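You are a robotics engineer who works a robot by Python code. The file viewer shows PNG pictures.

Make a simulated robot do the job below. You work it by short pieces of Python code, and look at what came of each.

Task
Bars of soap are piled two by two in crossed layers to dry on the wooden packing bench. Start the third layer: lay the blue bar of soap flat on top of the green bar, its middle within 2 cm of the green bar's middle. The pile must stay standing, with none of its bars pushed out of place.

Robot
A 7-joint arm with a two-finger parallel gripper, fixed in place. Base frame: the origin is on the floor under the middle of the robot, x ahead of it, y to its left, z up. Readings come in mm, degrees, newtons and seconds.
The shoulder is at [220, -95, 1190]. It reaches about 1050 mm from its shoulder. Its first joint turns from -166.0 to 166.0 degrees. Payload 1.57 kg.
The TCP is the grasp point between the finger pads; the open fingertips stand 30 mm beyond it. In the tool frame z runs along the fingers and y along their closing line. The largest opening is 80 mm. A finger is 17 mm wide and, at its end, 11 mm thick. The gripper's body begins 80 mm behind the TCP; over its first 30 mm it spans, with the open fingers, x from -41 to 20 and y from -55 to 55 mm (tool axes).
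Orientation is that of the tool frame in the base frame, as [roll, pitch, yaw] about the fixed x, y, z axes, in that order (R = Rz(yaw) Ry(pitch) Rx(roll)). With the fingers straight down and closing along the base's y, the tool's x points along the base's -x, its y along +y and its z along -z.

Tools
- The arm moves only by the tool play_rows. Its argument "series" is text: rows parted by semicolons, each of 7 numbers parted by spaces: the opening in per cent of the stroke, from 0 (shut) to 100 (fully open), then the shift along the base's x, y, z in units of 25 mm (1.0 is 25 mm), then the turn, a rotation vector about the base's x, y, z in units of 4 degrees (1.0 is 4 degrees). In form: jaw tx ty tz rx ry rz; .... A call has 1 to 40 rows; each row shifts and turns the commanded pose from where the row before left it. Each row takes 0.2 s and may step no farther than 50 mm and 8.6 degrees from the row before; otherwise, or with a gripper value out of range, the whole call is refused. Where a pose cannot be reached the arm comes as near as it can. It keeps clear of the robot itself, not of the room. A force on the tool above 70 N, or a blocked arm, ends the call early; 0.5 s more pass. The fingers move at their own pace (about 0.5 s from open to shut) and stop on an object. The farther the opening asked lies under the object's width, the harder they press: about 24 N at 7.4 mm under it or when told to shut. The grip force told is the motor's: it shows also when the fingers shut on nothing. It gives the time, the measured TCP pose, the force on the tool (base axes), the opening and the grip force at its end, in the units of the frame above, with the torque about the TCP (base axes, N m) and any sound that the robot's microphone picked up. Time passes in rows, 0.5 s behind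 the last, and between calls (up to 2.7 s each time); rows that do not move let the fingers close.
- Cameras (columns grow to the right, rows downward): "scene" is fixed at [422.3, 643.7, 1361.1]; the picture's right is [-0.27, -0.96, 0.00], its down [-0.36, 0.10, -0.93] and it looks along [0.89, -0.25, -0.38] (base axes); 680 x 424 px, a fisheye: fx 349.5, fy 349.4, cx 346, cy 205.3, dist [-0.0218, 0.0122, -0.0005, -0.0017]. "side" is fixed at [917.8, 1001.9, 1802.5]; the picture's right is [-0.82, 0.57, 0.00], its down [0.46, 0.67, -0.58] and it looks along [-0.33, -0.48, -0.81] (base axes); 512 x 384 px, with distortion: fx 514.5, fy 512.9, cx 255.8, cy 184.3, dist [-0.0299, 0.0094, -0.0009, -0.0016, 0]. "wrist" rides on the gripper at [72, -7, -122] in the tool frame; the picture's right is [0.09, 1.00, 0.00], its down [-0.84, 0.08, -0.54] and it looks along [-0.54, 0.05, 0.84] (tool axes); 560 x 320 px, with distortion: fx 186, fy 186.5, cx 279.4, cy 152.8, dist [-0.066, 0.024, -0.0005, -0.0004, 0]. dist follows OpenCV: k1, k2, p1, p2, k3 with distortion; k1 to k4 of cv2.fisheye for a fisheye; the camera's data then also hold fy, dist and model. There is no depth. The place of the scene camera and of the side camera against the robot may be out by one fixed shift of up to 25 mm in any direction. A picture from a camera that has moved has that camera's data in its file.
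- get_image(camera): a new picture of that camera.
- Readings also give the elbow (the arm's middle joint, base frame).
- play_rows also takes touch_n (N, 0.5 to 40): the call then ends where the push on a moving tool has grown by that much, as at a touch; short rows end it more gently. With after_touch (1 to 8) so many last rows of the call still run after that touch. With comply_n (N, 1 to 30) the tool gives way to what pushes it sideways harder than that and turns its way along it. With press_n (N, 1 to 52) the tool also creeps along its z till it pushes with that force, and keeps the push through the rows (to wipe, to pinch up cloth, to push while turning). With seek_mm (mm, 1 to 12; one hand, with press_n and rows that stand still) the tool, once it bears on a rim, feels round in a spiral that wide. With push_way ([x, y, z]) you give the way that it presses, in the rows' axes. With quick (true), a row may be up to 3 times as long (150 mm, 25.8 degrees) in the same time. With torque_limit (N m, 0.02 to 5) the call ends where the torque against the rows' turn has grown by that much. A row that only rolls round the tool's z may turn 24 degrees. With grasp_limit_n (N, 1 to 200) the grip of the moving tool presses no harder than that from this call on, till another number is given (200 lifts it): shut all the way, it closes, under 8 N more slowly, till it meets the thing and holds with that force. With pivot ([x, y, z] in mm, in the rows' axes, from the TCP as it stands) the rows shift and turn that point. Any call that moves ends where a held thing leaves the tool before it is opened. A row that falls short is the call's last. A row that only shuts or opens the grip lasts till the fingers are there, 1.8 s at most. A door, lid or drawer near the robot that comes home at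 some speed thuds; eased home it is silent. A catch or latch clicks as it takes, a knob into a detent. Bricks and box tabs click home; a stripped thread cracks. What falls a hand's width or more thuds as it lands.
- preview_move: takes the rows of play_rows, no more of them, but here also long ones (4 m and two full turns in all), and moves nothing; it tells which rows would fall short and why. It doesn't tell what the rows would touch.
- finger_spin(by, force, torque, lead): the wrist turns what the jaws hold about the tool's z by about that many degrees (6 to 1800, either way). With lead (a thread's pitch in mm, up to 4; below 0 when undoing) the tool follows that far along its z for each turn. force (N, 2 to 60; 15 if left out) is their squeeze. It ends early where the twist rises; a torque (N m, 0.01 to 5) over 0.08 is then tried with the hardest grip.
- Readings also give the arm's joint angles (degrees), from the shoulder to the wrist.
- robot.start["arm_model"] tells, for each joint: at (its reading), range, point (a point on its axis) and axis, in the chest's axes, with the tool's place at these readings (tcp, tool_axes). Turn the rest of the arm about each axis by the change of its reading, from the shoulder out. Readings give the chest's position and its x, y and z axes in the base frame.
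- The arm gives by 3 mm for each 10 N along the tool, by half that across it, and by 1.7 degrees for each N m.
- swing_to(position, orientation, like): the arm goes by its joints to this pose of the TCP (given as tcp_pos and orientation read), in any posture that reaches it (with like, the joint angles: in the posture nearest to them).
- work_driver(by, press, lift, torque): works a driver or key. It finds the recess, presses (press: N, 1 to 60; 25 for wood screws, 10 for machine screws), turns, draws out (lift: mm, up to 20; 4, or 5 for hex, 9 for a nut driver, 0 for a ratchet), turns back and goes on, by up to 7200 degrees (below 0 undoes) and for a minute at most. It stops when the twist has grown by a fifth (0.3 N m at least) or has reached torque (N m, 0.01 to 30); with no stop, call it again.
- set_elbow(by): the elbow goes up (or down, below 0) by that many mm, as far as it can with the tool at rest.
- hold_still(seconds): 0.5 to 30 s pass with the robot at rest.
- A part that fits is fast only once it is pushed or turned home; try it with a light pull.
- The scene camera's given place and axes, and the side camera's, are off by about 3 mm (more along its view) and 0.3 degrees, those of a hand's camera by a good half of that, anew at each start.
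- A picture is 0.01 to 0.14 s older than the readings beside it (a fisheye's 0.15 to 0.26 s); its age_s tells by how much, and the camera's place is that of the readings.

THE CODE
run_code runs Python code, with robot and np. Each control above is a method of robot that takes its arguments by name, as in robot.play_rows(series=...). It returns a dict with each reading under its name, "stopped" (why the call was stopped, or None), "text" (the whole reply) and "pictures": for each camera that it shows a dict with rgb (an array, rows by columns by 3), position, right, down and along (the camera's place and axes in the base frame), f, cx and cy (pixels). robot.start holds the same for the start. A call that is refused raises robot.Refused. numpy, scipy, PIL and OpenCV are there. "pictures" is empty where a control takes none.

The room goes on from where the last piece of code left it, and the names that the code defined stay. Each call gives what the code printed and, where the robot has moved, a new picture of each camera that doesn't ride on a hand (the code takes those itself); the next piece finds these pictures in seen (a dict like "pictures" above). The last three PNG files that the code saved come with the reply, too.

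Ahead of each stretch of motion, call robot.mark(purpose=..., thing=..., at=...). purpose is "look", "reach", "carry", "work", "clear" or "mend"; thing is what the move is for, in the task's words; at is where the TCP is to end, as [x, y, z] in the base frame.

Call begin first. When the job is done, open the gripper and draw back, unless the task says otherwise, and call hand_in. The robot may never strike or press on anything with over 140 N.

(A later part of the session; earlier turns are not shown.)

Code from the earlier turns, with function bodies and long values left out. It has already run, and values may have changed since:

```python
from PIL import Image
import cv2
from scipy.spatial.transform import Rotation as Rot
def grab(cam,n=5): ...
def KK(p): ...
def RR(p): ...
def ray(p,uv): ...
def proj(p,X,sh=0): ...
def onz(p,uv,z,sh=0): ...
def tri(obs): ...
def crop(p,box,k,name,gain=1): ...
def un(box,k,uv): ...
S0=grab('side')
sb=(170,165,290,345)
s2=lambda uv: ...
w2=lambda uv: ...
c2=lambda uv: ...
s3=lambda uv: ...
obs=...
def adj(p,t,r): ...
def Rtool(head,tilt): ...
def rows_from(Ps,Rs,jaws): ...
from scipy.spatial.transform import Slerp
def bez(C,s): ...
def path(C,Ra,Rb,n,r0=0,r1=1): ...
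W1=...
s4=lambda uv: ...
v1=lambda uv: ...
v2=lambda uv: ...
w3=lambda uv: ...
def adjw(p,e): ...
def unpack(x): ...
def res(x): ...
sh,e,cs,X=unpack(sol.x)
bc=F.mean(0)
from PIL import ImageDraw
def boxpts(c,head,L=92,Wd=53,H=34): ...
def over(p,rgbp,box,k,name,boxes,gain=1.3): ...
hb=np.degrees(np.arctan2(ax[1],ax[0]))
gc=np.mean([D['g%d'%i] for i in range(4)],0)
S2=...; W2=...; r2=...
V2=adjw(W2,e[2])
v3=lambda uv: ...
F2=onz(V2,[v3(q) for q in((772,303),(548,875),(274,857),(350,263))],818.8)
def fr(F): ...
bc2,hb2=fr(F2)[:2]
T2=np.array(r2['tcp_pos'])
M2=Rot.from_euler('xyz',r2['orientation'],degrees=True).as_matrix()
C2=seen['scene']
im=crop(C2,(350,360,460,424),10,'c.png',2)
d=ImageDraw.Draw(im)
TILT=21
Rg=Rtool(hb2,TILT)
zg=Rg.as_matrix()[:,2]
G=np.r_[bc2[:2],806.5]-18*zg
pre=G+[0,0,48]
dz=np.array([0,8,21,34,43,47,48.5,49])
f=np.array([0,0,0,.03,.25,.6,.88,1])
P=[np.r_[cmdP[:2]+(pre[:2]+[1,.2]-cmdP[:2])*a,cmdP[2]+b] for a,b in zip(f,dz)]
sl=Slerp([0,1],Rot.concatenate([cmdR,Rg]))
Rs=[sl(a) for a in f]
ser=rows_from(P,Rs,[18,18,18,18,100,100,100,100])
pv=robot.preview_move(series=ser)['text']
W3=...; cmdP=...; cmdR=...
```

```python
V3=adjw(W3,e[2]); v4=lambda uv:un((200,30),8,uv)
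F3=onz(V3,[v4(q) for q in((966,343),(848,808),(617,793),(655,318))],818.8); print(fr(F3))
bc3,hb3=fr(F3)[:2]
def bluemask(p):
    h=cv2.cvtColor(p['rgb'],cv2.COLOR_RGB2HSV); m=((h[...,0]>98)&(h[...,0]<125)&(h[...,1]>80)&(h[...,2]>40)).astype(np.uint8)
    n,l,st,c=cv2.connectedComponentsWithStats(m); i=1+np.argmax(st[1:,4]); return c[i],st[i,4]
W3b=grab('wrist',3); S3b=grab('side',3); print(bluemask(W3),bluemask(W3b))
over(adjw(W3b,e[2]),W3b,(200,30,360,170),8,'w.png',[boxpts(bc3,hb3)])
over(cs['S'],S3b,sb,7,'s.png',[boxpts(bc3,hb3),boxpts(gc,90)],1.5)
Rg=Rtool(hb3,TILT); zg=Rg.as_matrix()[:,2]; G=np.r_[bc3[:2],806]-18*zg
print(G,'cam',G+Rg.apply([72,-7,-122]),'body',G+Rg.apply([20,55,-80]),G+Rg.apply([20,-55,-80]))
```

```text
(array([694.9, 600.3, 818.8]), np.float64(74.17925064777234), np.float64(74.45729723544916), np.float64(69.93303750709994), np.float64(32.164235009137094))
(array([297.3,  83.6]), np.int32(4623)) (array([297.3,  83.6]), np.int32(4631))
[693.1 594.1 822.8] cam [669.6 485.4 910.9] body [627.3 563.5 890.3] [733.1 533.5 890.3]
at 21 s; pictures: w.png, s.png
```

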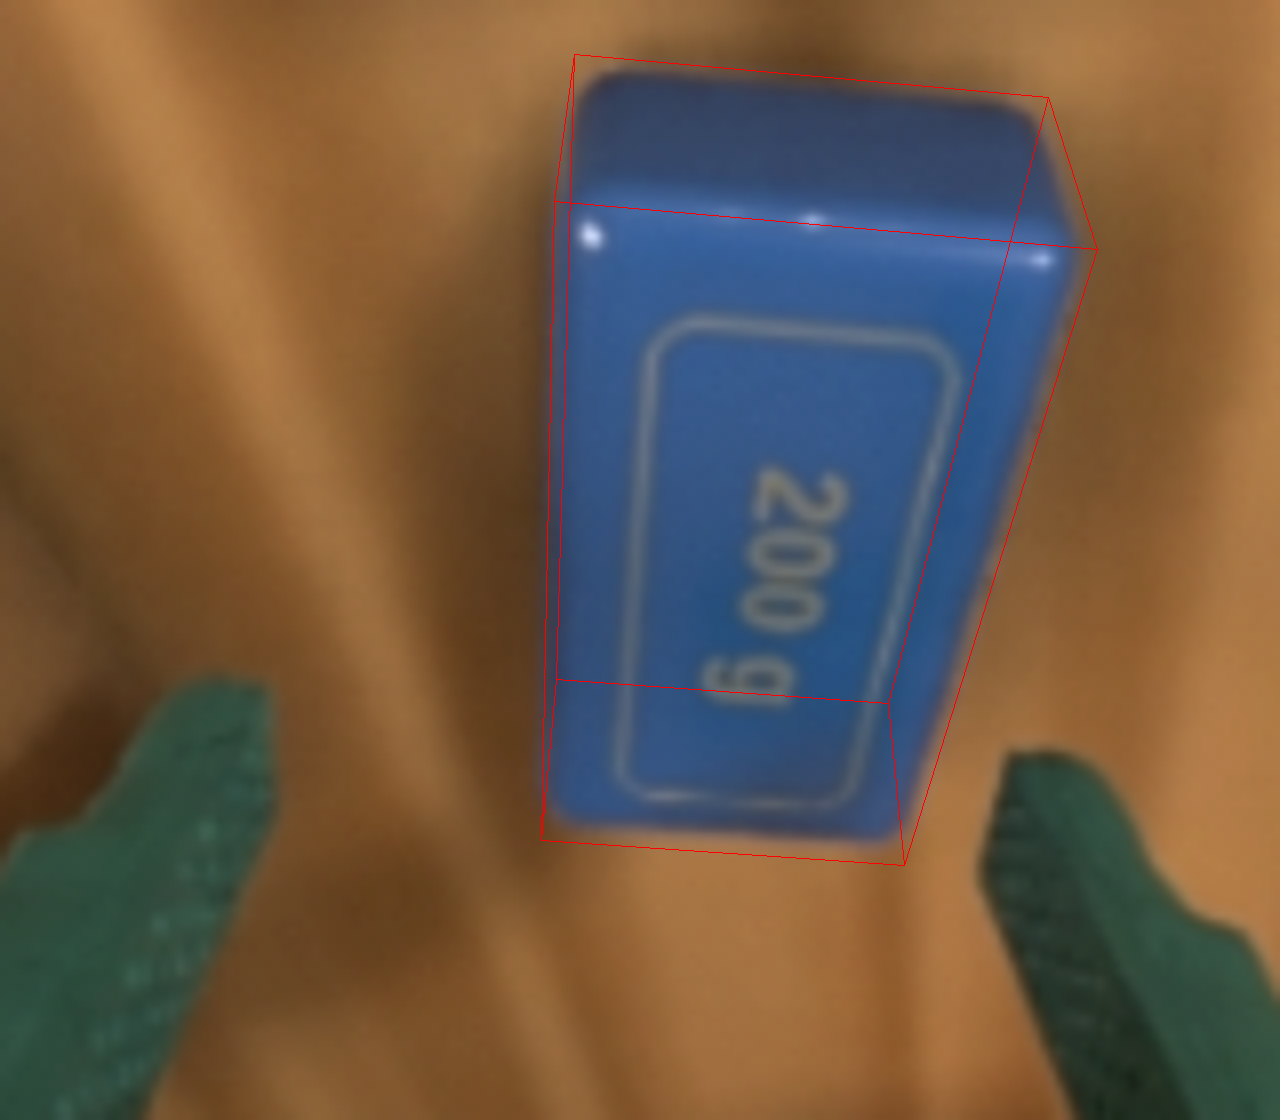

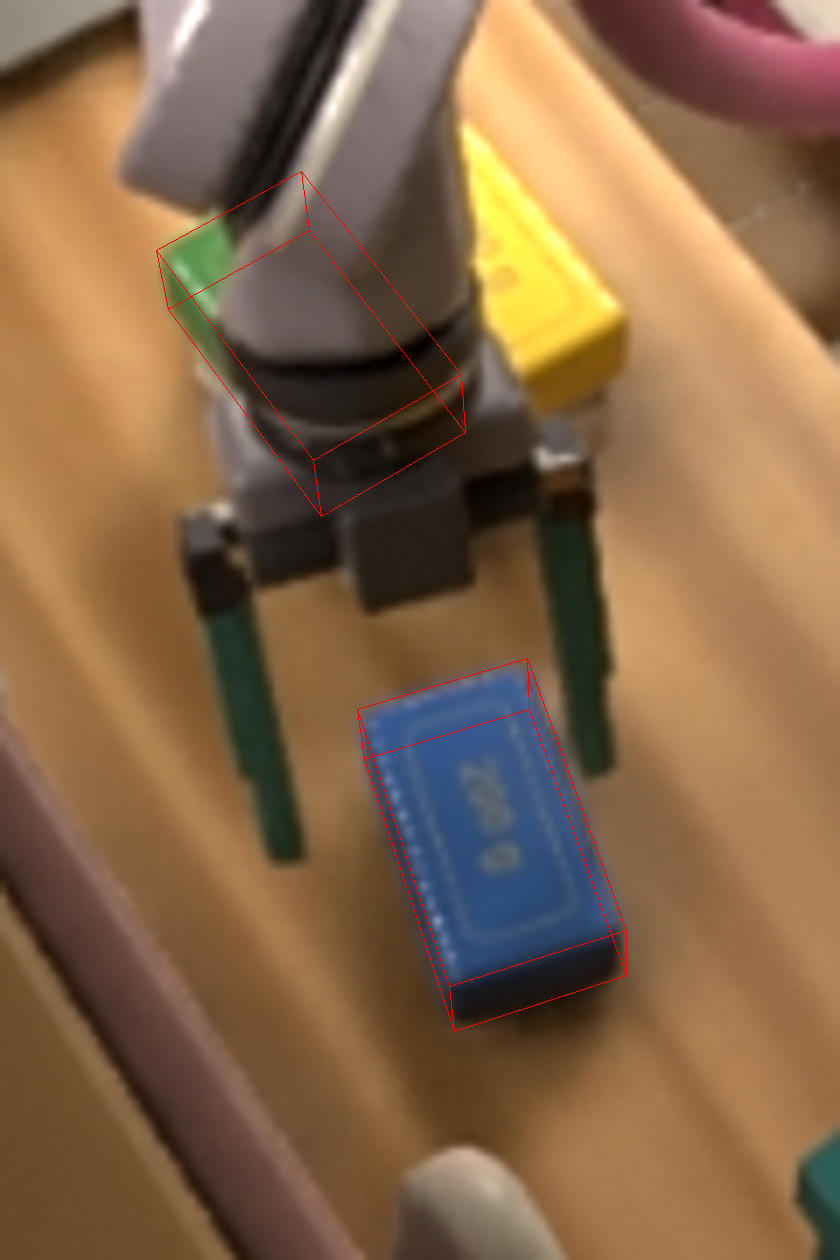

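```python
off=np.array([1.2,.5,-.3]); Gc=G+off
dz=np.array([0,2,7,14,23,32,40,46,49])/49; f=np.array([0,.3,.7,.95,1,1,1,1,1])
P=[np.r_[cmdP[:2]+(Gc[:2]-cmdP[:2])*a,cmdP[2]+(Gc[2]-cmdP[2])*b] for a,b in zip(f,dz)]
sl=Slerp([0,1],Rot.concatenate([cmdR,Rg])); Rs=[sl(a) for a in f]
ser=rows_from(P,Rs,100)
def expect(p,c,h):
    hull=cv2.convexHull(proj(p,boxpts(c,h,90,51,33)).astype(np.float32)); m=cv2.moments(hull); return np.array([m['m10'],m['m01']])/m['m00'],m['m00']
robot.mark(purpose='reach',thing='blue bar of soap',at=[float(v) for v in G])
r4=robot.play_rows(series=ser,touch_n=5); print(r4['text']); cmdP,cmdR=P[-1],Rs[-1]
W4=grab('wrist',1); a,b=bluemask(W4),expect(adjw(W4,e[2]),bc3,hb3); print(a,b)
if r4['stopped'] is None and abs(r4['tcp_pos'][2]-G[2])<3 and np.linalg.norm(a[0]-b[0])<7:
    r5=robot.play_rows(series="0 0 0 0 0 0 0"); print(r5['text']); W4=grab('wrist',3)
over(adjw(W4,e[2]),W4,(180,70,380,220),6,'w.png',[boxpts(bc3,hb3)])
```

```text
time_s: 23.9
tcp_pos: [694.3, 592.9, 824.1]
orientation: [180.0, 20.8, -106.0]
ft_force: [-0.4, -0.4, -0.1]
ft_torque: [0.0, 0.01, -0.03]
finger_gap: 80.1
gripper_force: 0.2
joint angles: [-45.8, 78.8, 19.1, 51.0, -27.1, 38.1, -24.2]
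elbow: [512.9, 224.1, 1235.3]
joints allow a turn about the tool's z of: [240.0, -160.0]
chest position: [221.1, 2.0, 1187.9]
chest axes: [[1.0, 0.0, -0.001], [0.0, 1.0, -0.0008], [0.001, 0.0008, 1.0]]
(array([280.8, 113.6]), np.int32(5861)) (array([280.9, 120.2]), 6920.2282718830975)
time_s: 25.0
tcp_pos: [692.9, 594.0, 824.0]
orientation: [180.0, 20.8, -106.0]
ft_force: [0.1, 1.4, 2.9]
mean force: [0.24, -0.05, 1.14]
ft_torque: [-0.11, 0.0, -0.02]
finger_gap: 54.8
gripper_force: 23.8
joint angles: [-45.8, 78.7, 19.2, 51.3, -27.1, 37.9, -24.1]
elbow: [511.9, 225.4, 1238.9]
joints allow a turn about the tool's z of: [240.0, -160.0]
chest position: [221.1, 1.9, 1187.9]
chest axes: [[1.0, 0.0, -0.001], [0.0, 1.0, -0.0008], [0.001, 0.0008, 1.0]]
at 25 s; pictures: scene, side, w.png
```

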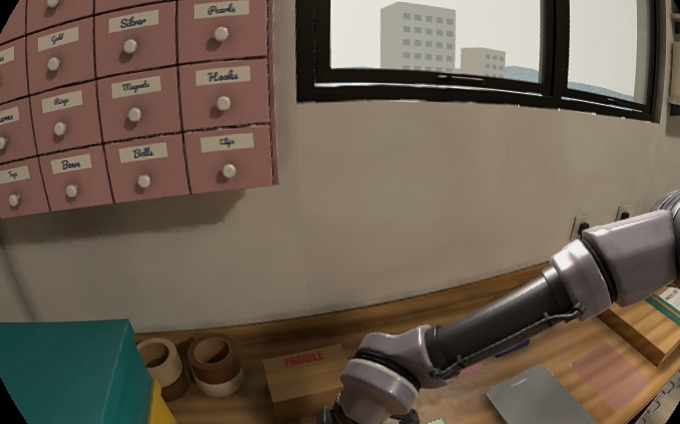

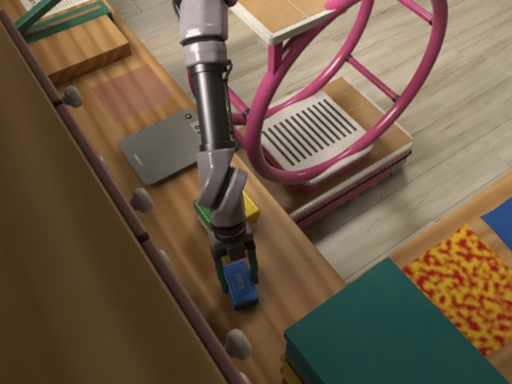

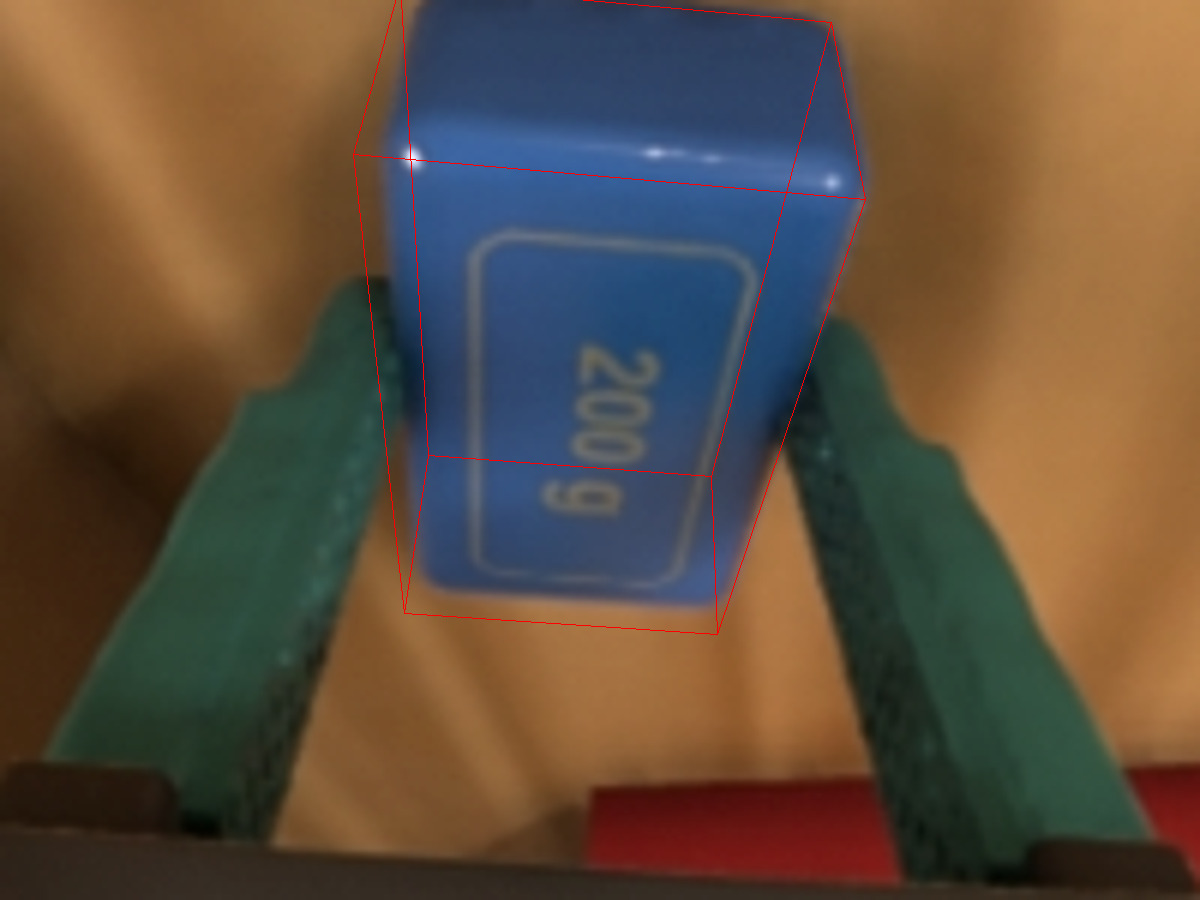

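```python
V4=adjw(W4,e[2]); v5=lambda uv:un((180,70),6,uv)
uvF4=[v5(q) for q in((760,256),(676,587),(477,572),(475,231))]
for z in (818.8,816,813): print(z,fr(onz(V4,uvF4,z)),fr(onz(V3,[v4(q) for q in((966,343),(848,808),(617,793),(655,318))],z)))
bc4,hb4=fr(onz(V4,uvF4,816))[:2]
T5=np.array(r5['tcp_pos']);R5=Rot.from_euler('xyz',r5['orientation'],degrees=True)
bt=R5.inv().apply(bc4-T5); print('bar top centre in tool',bt)
Rp=Rtool(0,TILT)
goal=np.r_[gc[:2]+[-4,0],816+75]; Tp=goal-Rp.apply(bt); prep=Tp+[0,0,32]
P,Rs=path([cmdP,cmdP+[0,5,130],prep+[15,70,30],prep+off],cmdR,Rp,17,r0=.2,r1=1)
for p_,R_ in zip(P,Rs):
    h=R_.as_euler('xyz',degrees=True)[2]+180; Q=boxpts(p_+R_.apply(bt),h,96,56,37); print(p_,round(h),'ymin',Q[:,1].min().round(),'zmin',Q[:,2].min().round())
ser=rows_from(P,Rs,0)
pv=robot.preview_move(series=ser)['text'];print(Tp,pv)
ok=all(not(boxpts(p_+R_.apply(bt),R_.as_euler('xyz',degrees=True)[2]+180,96,56,37)[:,1].min()<525 and p_[2]<925) for p_,R_ in zip(P,Rs));print(ok)
if 'every row' in pv and ok:
    robot.mark(purpose='carry',thing='blue bar of soap',at=[float(v) for v in Tp])
    r6=robot.play_rows(series=ser); print(r6['text']); cmdP,cmdR=P[-1],Rs[-1]
    W6=grab('wrist',3); S6=grab('side',3)
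    over(adjw(W6,e[2]),W6,(130,0,430,220),4,'w.png',[boxpts(gc,90)],1)
    over(cs['S'],S6,(170,150,290,270),9,'s.png',[boxpts(gc,90)],1.3)
```

```text
818.8 (array([692.6, 598. , 818.8]), np.float64(74.27814761518201), np.float64(73.70225588541273), np.float64(68.71634202910447), np.float64(31.468982495699766)) (array([694.9, 600.3, 818.8]), np.float64(74.17925064777234), np.float64(74.45729723544916), np.float64(69.93303750709994), np.float64(32.164235009137094))
816 (array([693.4, 601.3, 816. ]), np.float64(74.27814761518198), np.float64(73.70225588541277), np.float64(70.75200250520953), np.float64(32.40122309521544)) (array([695.2, 602.5, 816. ]), np.float64(74.17925064777235), np.float64(74.4572972354492), np.float64(71.30031215863885), np.float64(32.79308433102828))
813 (array([694.2, 604.9, 813. ]), np.float64(74.27814761518202), np.float64(73.70225588541278), np.float64(72.93306730103649), np.float64(33.40005230898227)) (array([695.4, 605. , 813. ]), np.float64(74.17925064777229), np.float64(74.45729723544925), np.float64(72.76524928528778), np.float64(33.46685146162615))
bar top centre in tool [-3.8  1.5 10. ]
[694.3 594.6 822.5] 74 ymin 548.0 zmin 778.0
[694.3 594.7 824.9] 74 ymin 548.0 zmin 780.0
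[694.3 594.8 831.9] 74 ymin 548.0 zmin 787.0
[694.  594.6 842.7] 74 ymin 548.0 zmin 798.0
[693.4 593.5 856.7] 74 ymin 547.0 zmin 812.0
[692.2 590.9 873.2] 71 ymin 544.0 zmin 828.0
[690.  585.7 891.2] 67 ymin 538.0 zmin 846.0
[686.6 576.9 909.2] 61 ymin 528.0 zmin 864.0
[681.7 563.7 925. ] 54 ymin 515.0 zmin 880.0
[675.7 546.6 936.6] 47 ymin 499.0 zmin 892.0
[669.4 527.4 943.1] 39 ymin 481.0 zmin 898.0
[663.4 508.1 945.2] 31 ymin 465.0 zmin 900.0
[658.2 490.  944.2] 23 ymin 450.0 zmin 899.0
[653.9 474.1 941.3] 15 ymin 438.0 zmin 896.0
[650.7 460.9 937.6] 9 ymin 428.0 zmin 893.0
[648.4 450.9 934.2] 4 ymin 421.0 zmin 889.0
[647.1 444.6 931.6] 1 ymin 417.0 zmin 887.0
[646.7 442.4 930.7] 360 ymin 416.0 zmin 886.0
[645.5 441.9 899. ] every row is in reach
True
time_s: 28.7
tcp_pos: [644.7, 442.2, 932.4]
orientation: [-179.8, 20.6, 179.8]
ft_force: [1.1, -0.4, -1.8]
ft_torque: [-0.01, 0.01, -0.02]
finger_gap: 54.8
gripper_force: 24.4
joint angles: [-71.3, 54.5, -21.3, 89.7, -9.9, 31.5, 53.8]
elbow: [355.9, 254.5, 1413.5]
joints allow a turn about the tool's z of: [180.0, -260.0]
chest position: [221.0, 1.9, 1187.9]
chest axes: [[1.0, 0.0, -0.0009], [0.0, 1.0, -0.0008], [0.0009, 0.0008, 1.0]]
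at 29 s; pictures: scene, side, w.png, s.png
```

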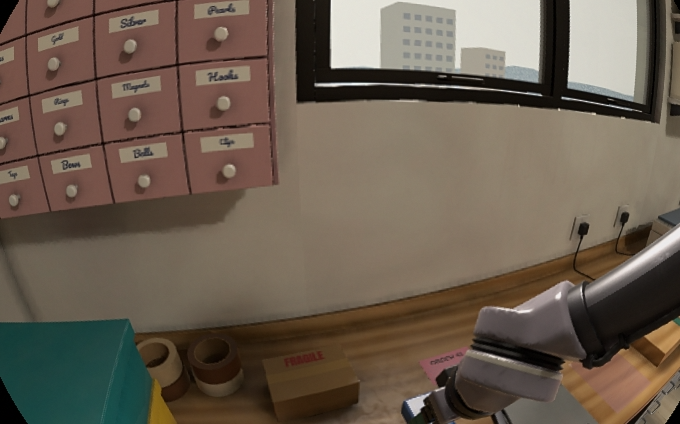

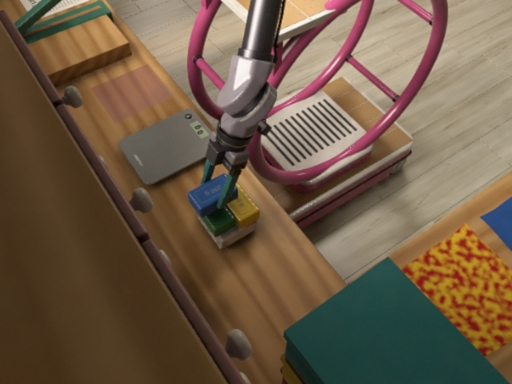

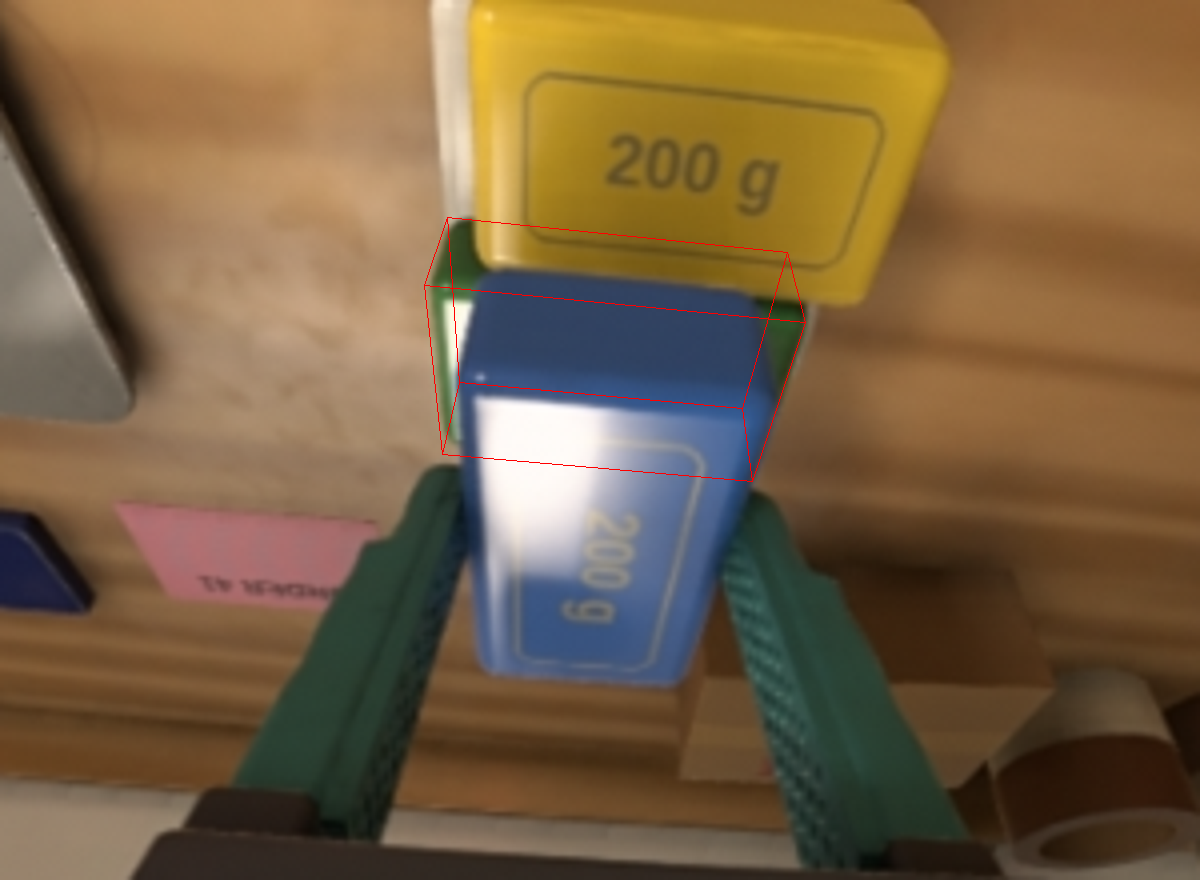

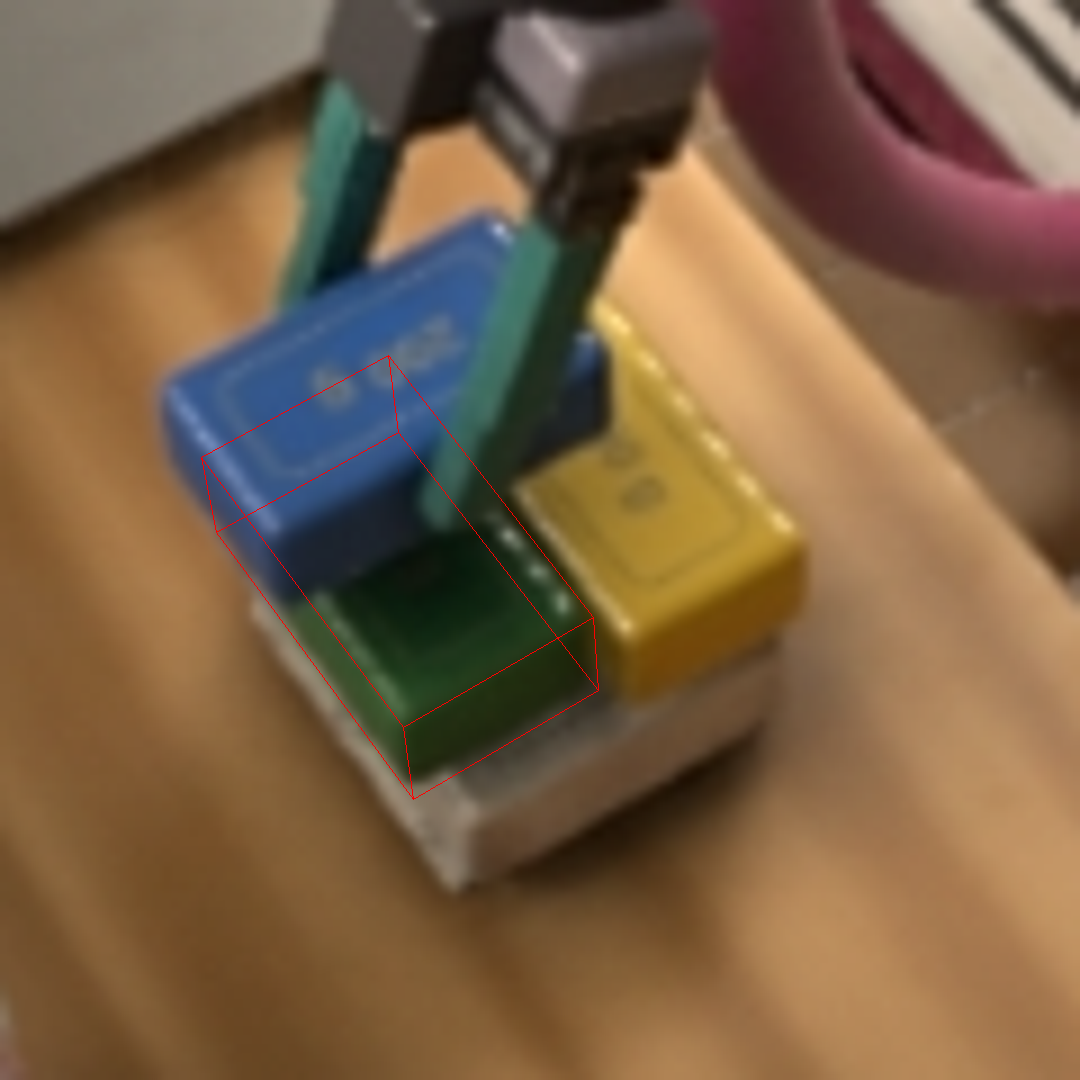

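```python
steps=[(-.5,-3),(-.7,-4.8),(-.6,-4.8),(-.2,-4.8),(0,-4),(0,-2.6)]+[(0,-1.5)]*13
ser="; ".join(f"0 {a/25:.4f} 0 {b/25:.4f} 0 0 0" for a,b in steps)
robot.mark(purpose='carry',thing='blue bar of soap',at=[643.5,442.0,899.0])
r7=robot.play_rows(series=ser,touch_n=2.5); print(r7['text'])
W7=grab('wrist',3); S7=grab('side',3)
over(adjw(W7,e[2]),W7,(130,0,430,220),4,'w.png',[boxpts(gc,90)],1)
over(cs['S'],S7,(170,150,290,270),9,'s.png',[boxpts(gc,90)],1.3)
```

```text
time_s: 31.6
tcp_pos: [644.0, 442.3, 901.3]
orientation: [-179.7, 20.7, 180.0]
ft_force: [0.7, -0.3, -1.3]
ft_torque: [0.01, 0.02, 0.0]
finger_gap: 54.8
gripper_force: 23.4
joint angles: [-71.3, 57.4, -21.0, 89.3, -8.9, 28.8, 55.2]
elbow: [359.4, 266.2, 1390.4]
joints allow a turn about the tool's z of: [180.0, -260.0]
chest position: [221.0, 2.0, 1187.9]
chest axes: [[1.0, 0.0, -0.0009], [0.0, 1.0, -0.0008], [0.0009, 0.0008, 1.0]]
stopped in row 12: the force on the tool changed by as much as was asked; the commanded pose now lies on the row's line, as far along as the tool got
at 32 s; pictures: scene, side, w.png, s.png
```

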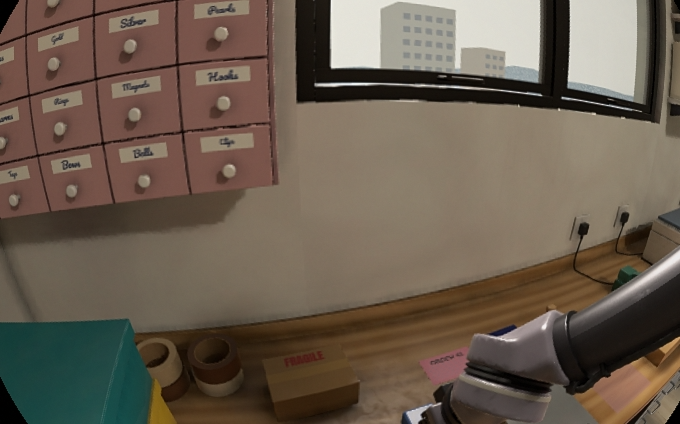

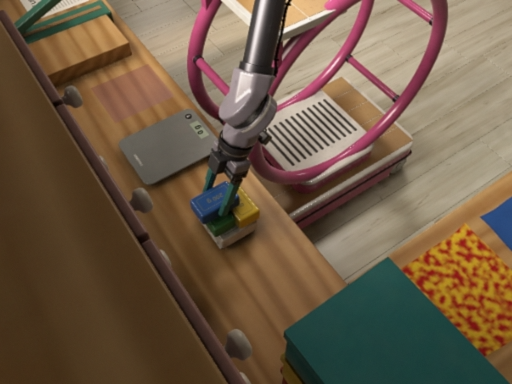

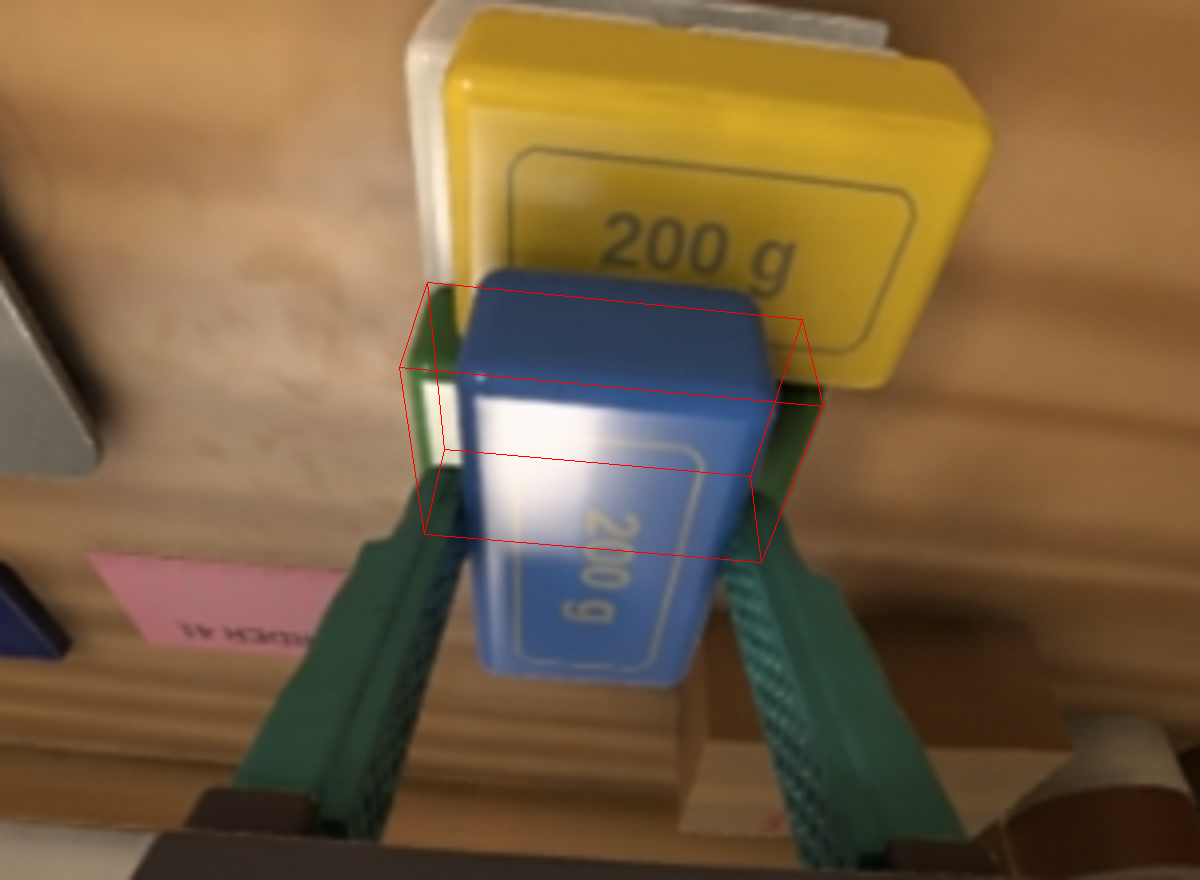

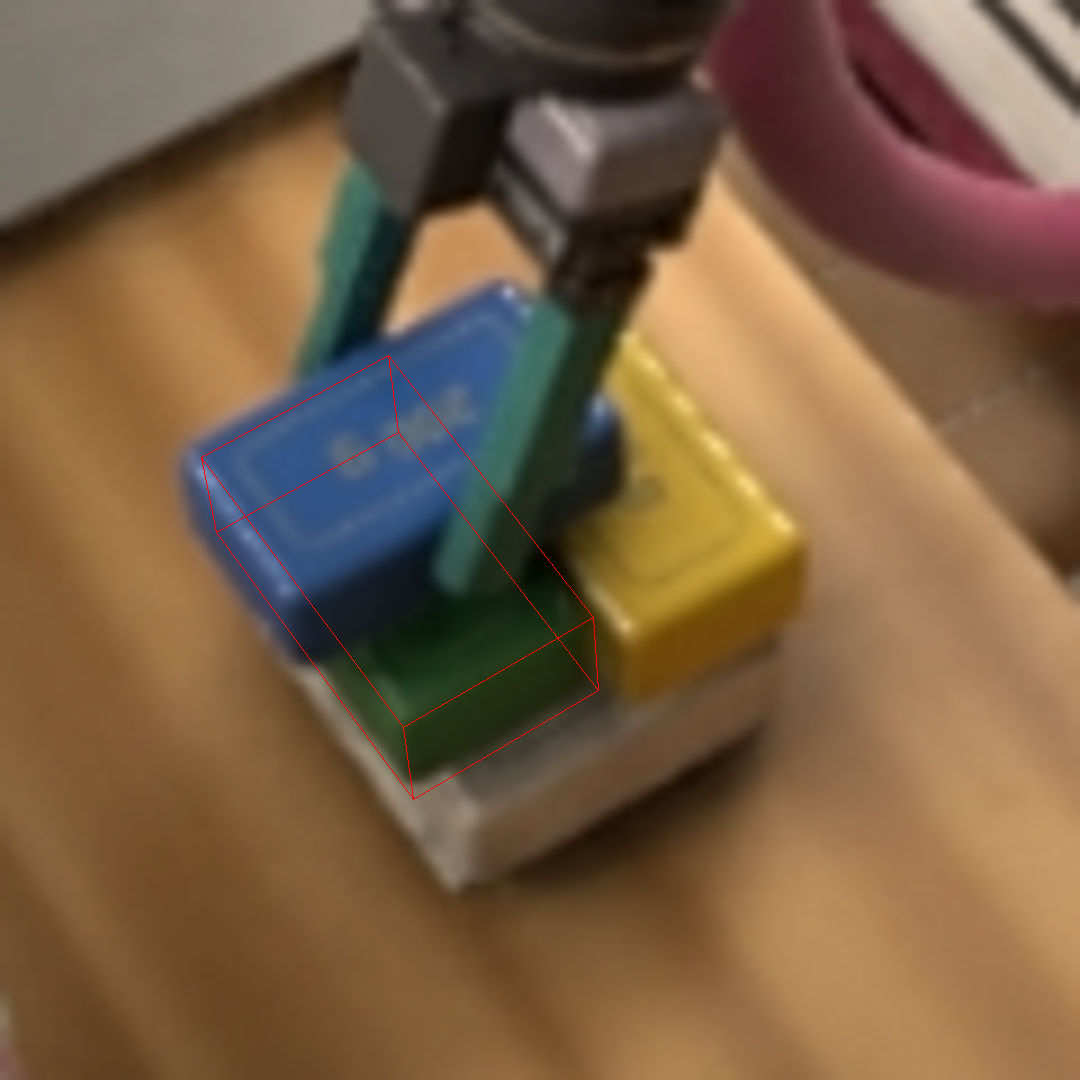

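```python
from scipy.ndimage import map_coordinates, gaussian_filter
from scipy.optimize import minimize
def fitframe(p,pr,z,c0,h0,L0,W0_,sign,mask=None):
    g=pr['rgb'][...,0].astype(float); g=sign*(gaussian_filter(g,.7)-gaussian_filter(g,2.0))
    t=np.linspace(-.75,.75,25); s=np.linspace(-.55,.55,14)
    U=np.r_[np.c_[t,t*0+1],np.c_[t,t*0-1],np.c_[s*0+1,s],np.c_[s*0-1,s]]
    def uv(x):
        R=Rot.from_euler('z',x[2],degrees=True); return proj(p,R.apply(np.c_[U*x[3:5]/2,U[:,0]*0])+[x[0],x[1],z])
    x0=np.r_[c0[:2],h0,L0,W0_]; m=np.ones(len(U),bool) if mask is None else mask(uv(x0))
    f=lambda x:-np.mean(map_coordinates(g,uv(x)[m].T[::-1],order=3))
    o=minimize(f,x0,method='Nelder-Mead',options={'initial_simplex':np.r_[[x0],x0+np.eye(5)*.5],'xatol':.01,'fatol':1e-3}); return o.x,o.fun
v6=lambda uv:un((130,0),4,uv); V6=adjw(W6,e[2]); V7=adjw(W7,e[2])
np.set_printoptions(precision=2)
for nm,p,pr,uvs,z,sg in [('W1',cs['V'],W1,[obs['f%d'%i]['V'] for i in range(4)],815,1),('W3',V3,W3,[v4(q) for q in((966,343),(848,808),(617,793),(655,318))],815,1),('W4',V4,W4,uvF4,815,1),
   ('Y6',V6,W6,[v6(q) for q in((527,71),(891,115),(838,270),(526,237))],853,-1),('Y7',V7,W7,[v6(q) for q in((511,146),(923,194),(855,356),(512,322))],853,-1)]:
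    c,h,_,L,Wd=fr(onz(p,uvs,z)); mk=(lambda u:(u[:,1]<64)|(u[:,0]>326)) if nm=='Y7' else None
    x,fv=fitframe(p,pr,z,c,h,L,Wd,sg,mk); hc=p['position'][2]-z
    print(nm,x,round(fv,1),'cam z',p['position'][2].round(1),'z if L=72',(p['position'][2]-hc*72/x[3]).round(1),'if W=33',(p['position'][2]-hc*33/x[4]).round(1))
```

```text
W1 [737.54 622.19  72.37  71.67  32.65] -9.4 cam z 959.8 z if L=72 814.3 if W=33 813.4
W3 [695.44 603.18  74.08  71.34  32.6 ] -10.4 cam z 962.0 z if L=72 813.6 if W=33 813.2
W4 [693.75 601.82  74.01  70.32  32.47] -8.8 cam z 913.3 z if L=72 812.7 if W=33 813.4
Y6 [602.12 457.34  90.08  73.65  33.36] -12.6 cam z 1022.5 z if L=72 856.8 if W=33 854.9
Y7 [603.04 457.36  90.05  73.61  33.43] -14.7 cam z 991.6 z if L=72 856.0 if W=33 854.8
at 32 s; pictures: none, as the robot has not moved
```

```python
T7=np.array(r7['tcp_pos']); end=T7+[-55,0,115]
P,Rs=path([T7,T7+[-5,0,70],end],cmdR,cmdR,8)
ser="0 0 0 -0.025 0 0 0; 100 0 0 0 0 0 0; "+rows_from(P,Rs,100)
pv=robot.preview_move(series=ser)['text'];print(pv)
if 'every row' in pv:
    robot.mark(purpose='clear',thing='blue bar of soap',at=[float(v) for v in end])
    r8=robot.play_rows(series=ser); print(r8['text'])
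    W8=grab('wrist',3); S8=grab('side',5)
    over(adjw(W8,e[2]),W8,(190,20,390,170),6,'w.png',[boxpts(gc,90)],1)
    a=crop(S0,(180,170,270,255),8,'a.png',1.3); b=crop(S8,(180,170,270,255),8,'b.png',1.3)
    import os; os.remove('a.png'); os.remove('b.png')
    Image.fromarray(np.hstack([np.array(a),np.array(b)])).save('s.png')
```

```text
every row is in reach
time_s: 34.6
tcp_pos: [589.5, 441.4, 1015.8]
orientation: [-179.8, 20.7, 179.9]
ft_force: [0.3, 0.7, 0.6]
ft_torque: [0.02, 0.02, 0.01]
finger_gap: 79.5
gripper_force: 0.1
joint angles: [-78.7, 44.5, -24.4, 95.8, -12.5, 37.8, 54.7]
elbow: [300.4, 227.5, 1470.8]
joints allow a turn about the tool's z of: [190.0, -260.0]
chest position: [220.9, 1.8, 1187.9]
chest axes: [[1.0, 0.0, -0.0008], [0.0, 1.0, -0.0007], [0.0008, 0.0007, 1.0]]
at 35 s; pictures: scene, side, w.png, s.png
```

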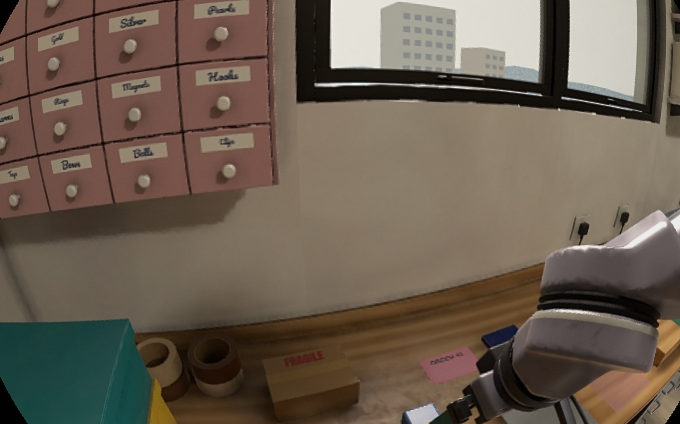

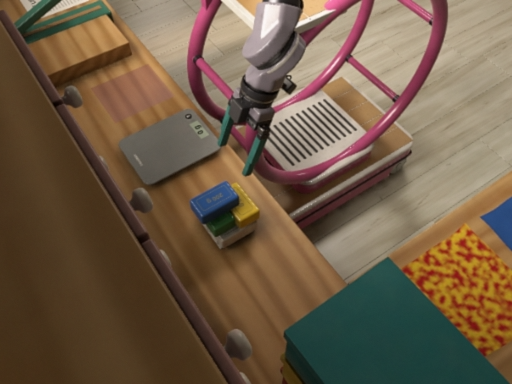

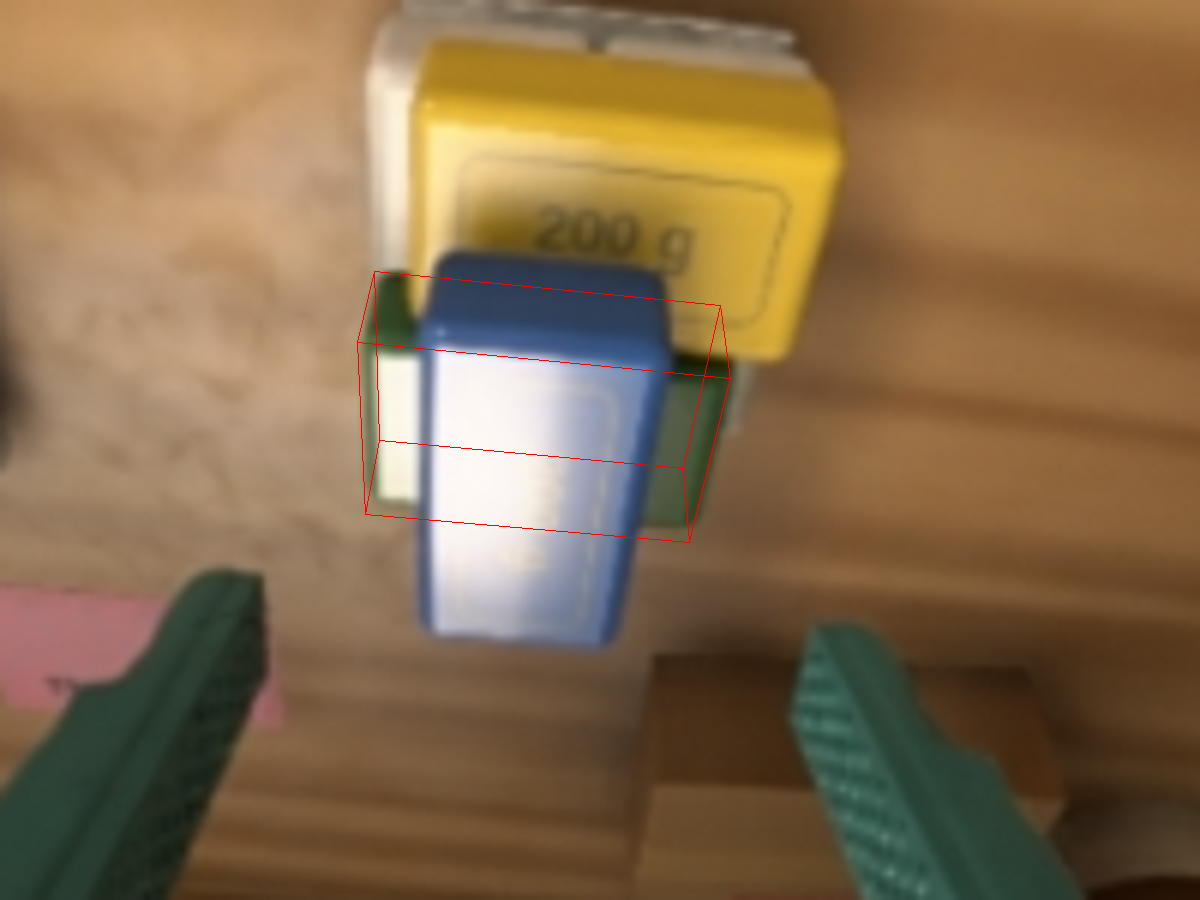

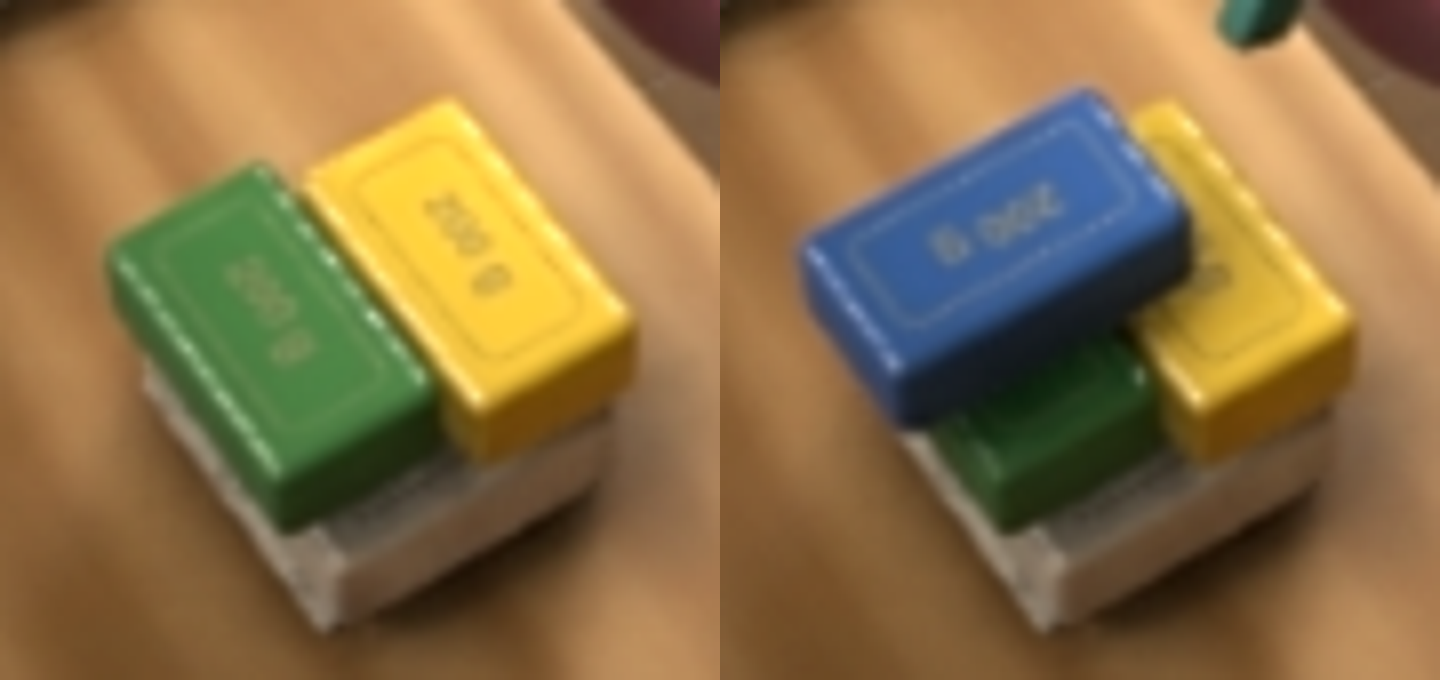

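```python
s5=lambda uv:un((180,170),8,uv)
g=fr(onz(cs['S'],[s5(q) for q in((252,195),(397,388),(290,443),(150,250))],857))
b=fr(onz(cs['S'],[s5((q[0]-720,q[1])) for q in((1078,112),(838,238),(902,332),(1143,203))],892))
print(g,b,np.linalg.norm((g[0]-b[0])[:2]))
S9=grab('side',3); print(np.abs(S9['rgb'][170:255,180:270].astype(float)-S8['rgb'][170:255,180:270]).mean())
```

```text
(array([656.45, 442.88, 857.  ]), np.float64(89.14037022446968), np.float64(88.19141111202757), np.float64(74.36820248077929), np.float64(32.43499770763069)) (array([650.18, 437.46, 892.  ]), np.float64(-1.2025549999194165), np.float64(177.37917406394365), np.float64(73.51011159925235), np.float64(34.74243601014357)) 8.285923407931435
0.44422657952069716
at 35 s; pictures: none, as the robot has not moved
```

Request:
hand_in()

```text
Handed in.
```

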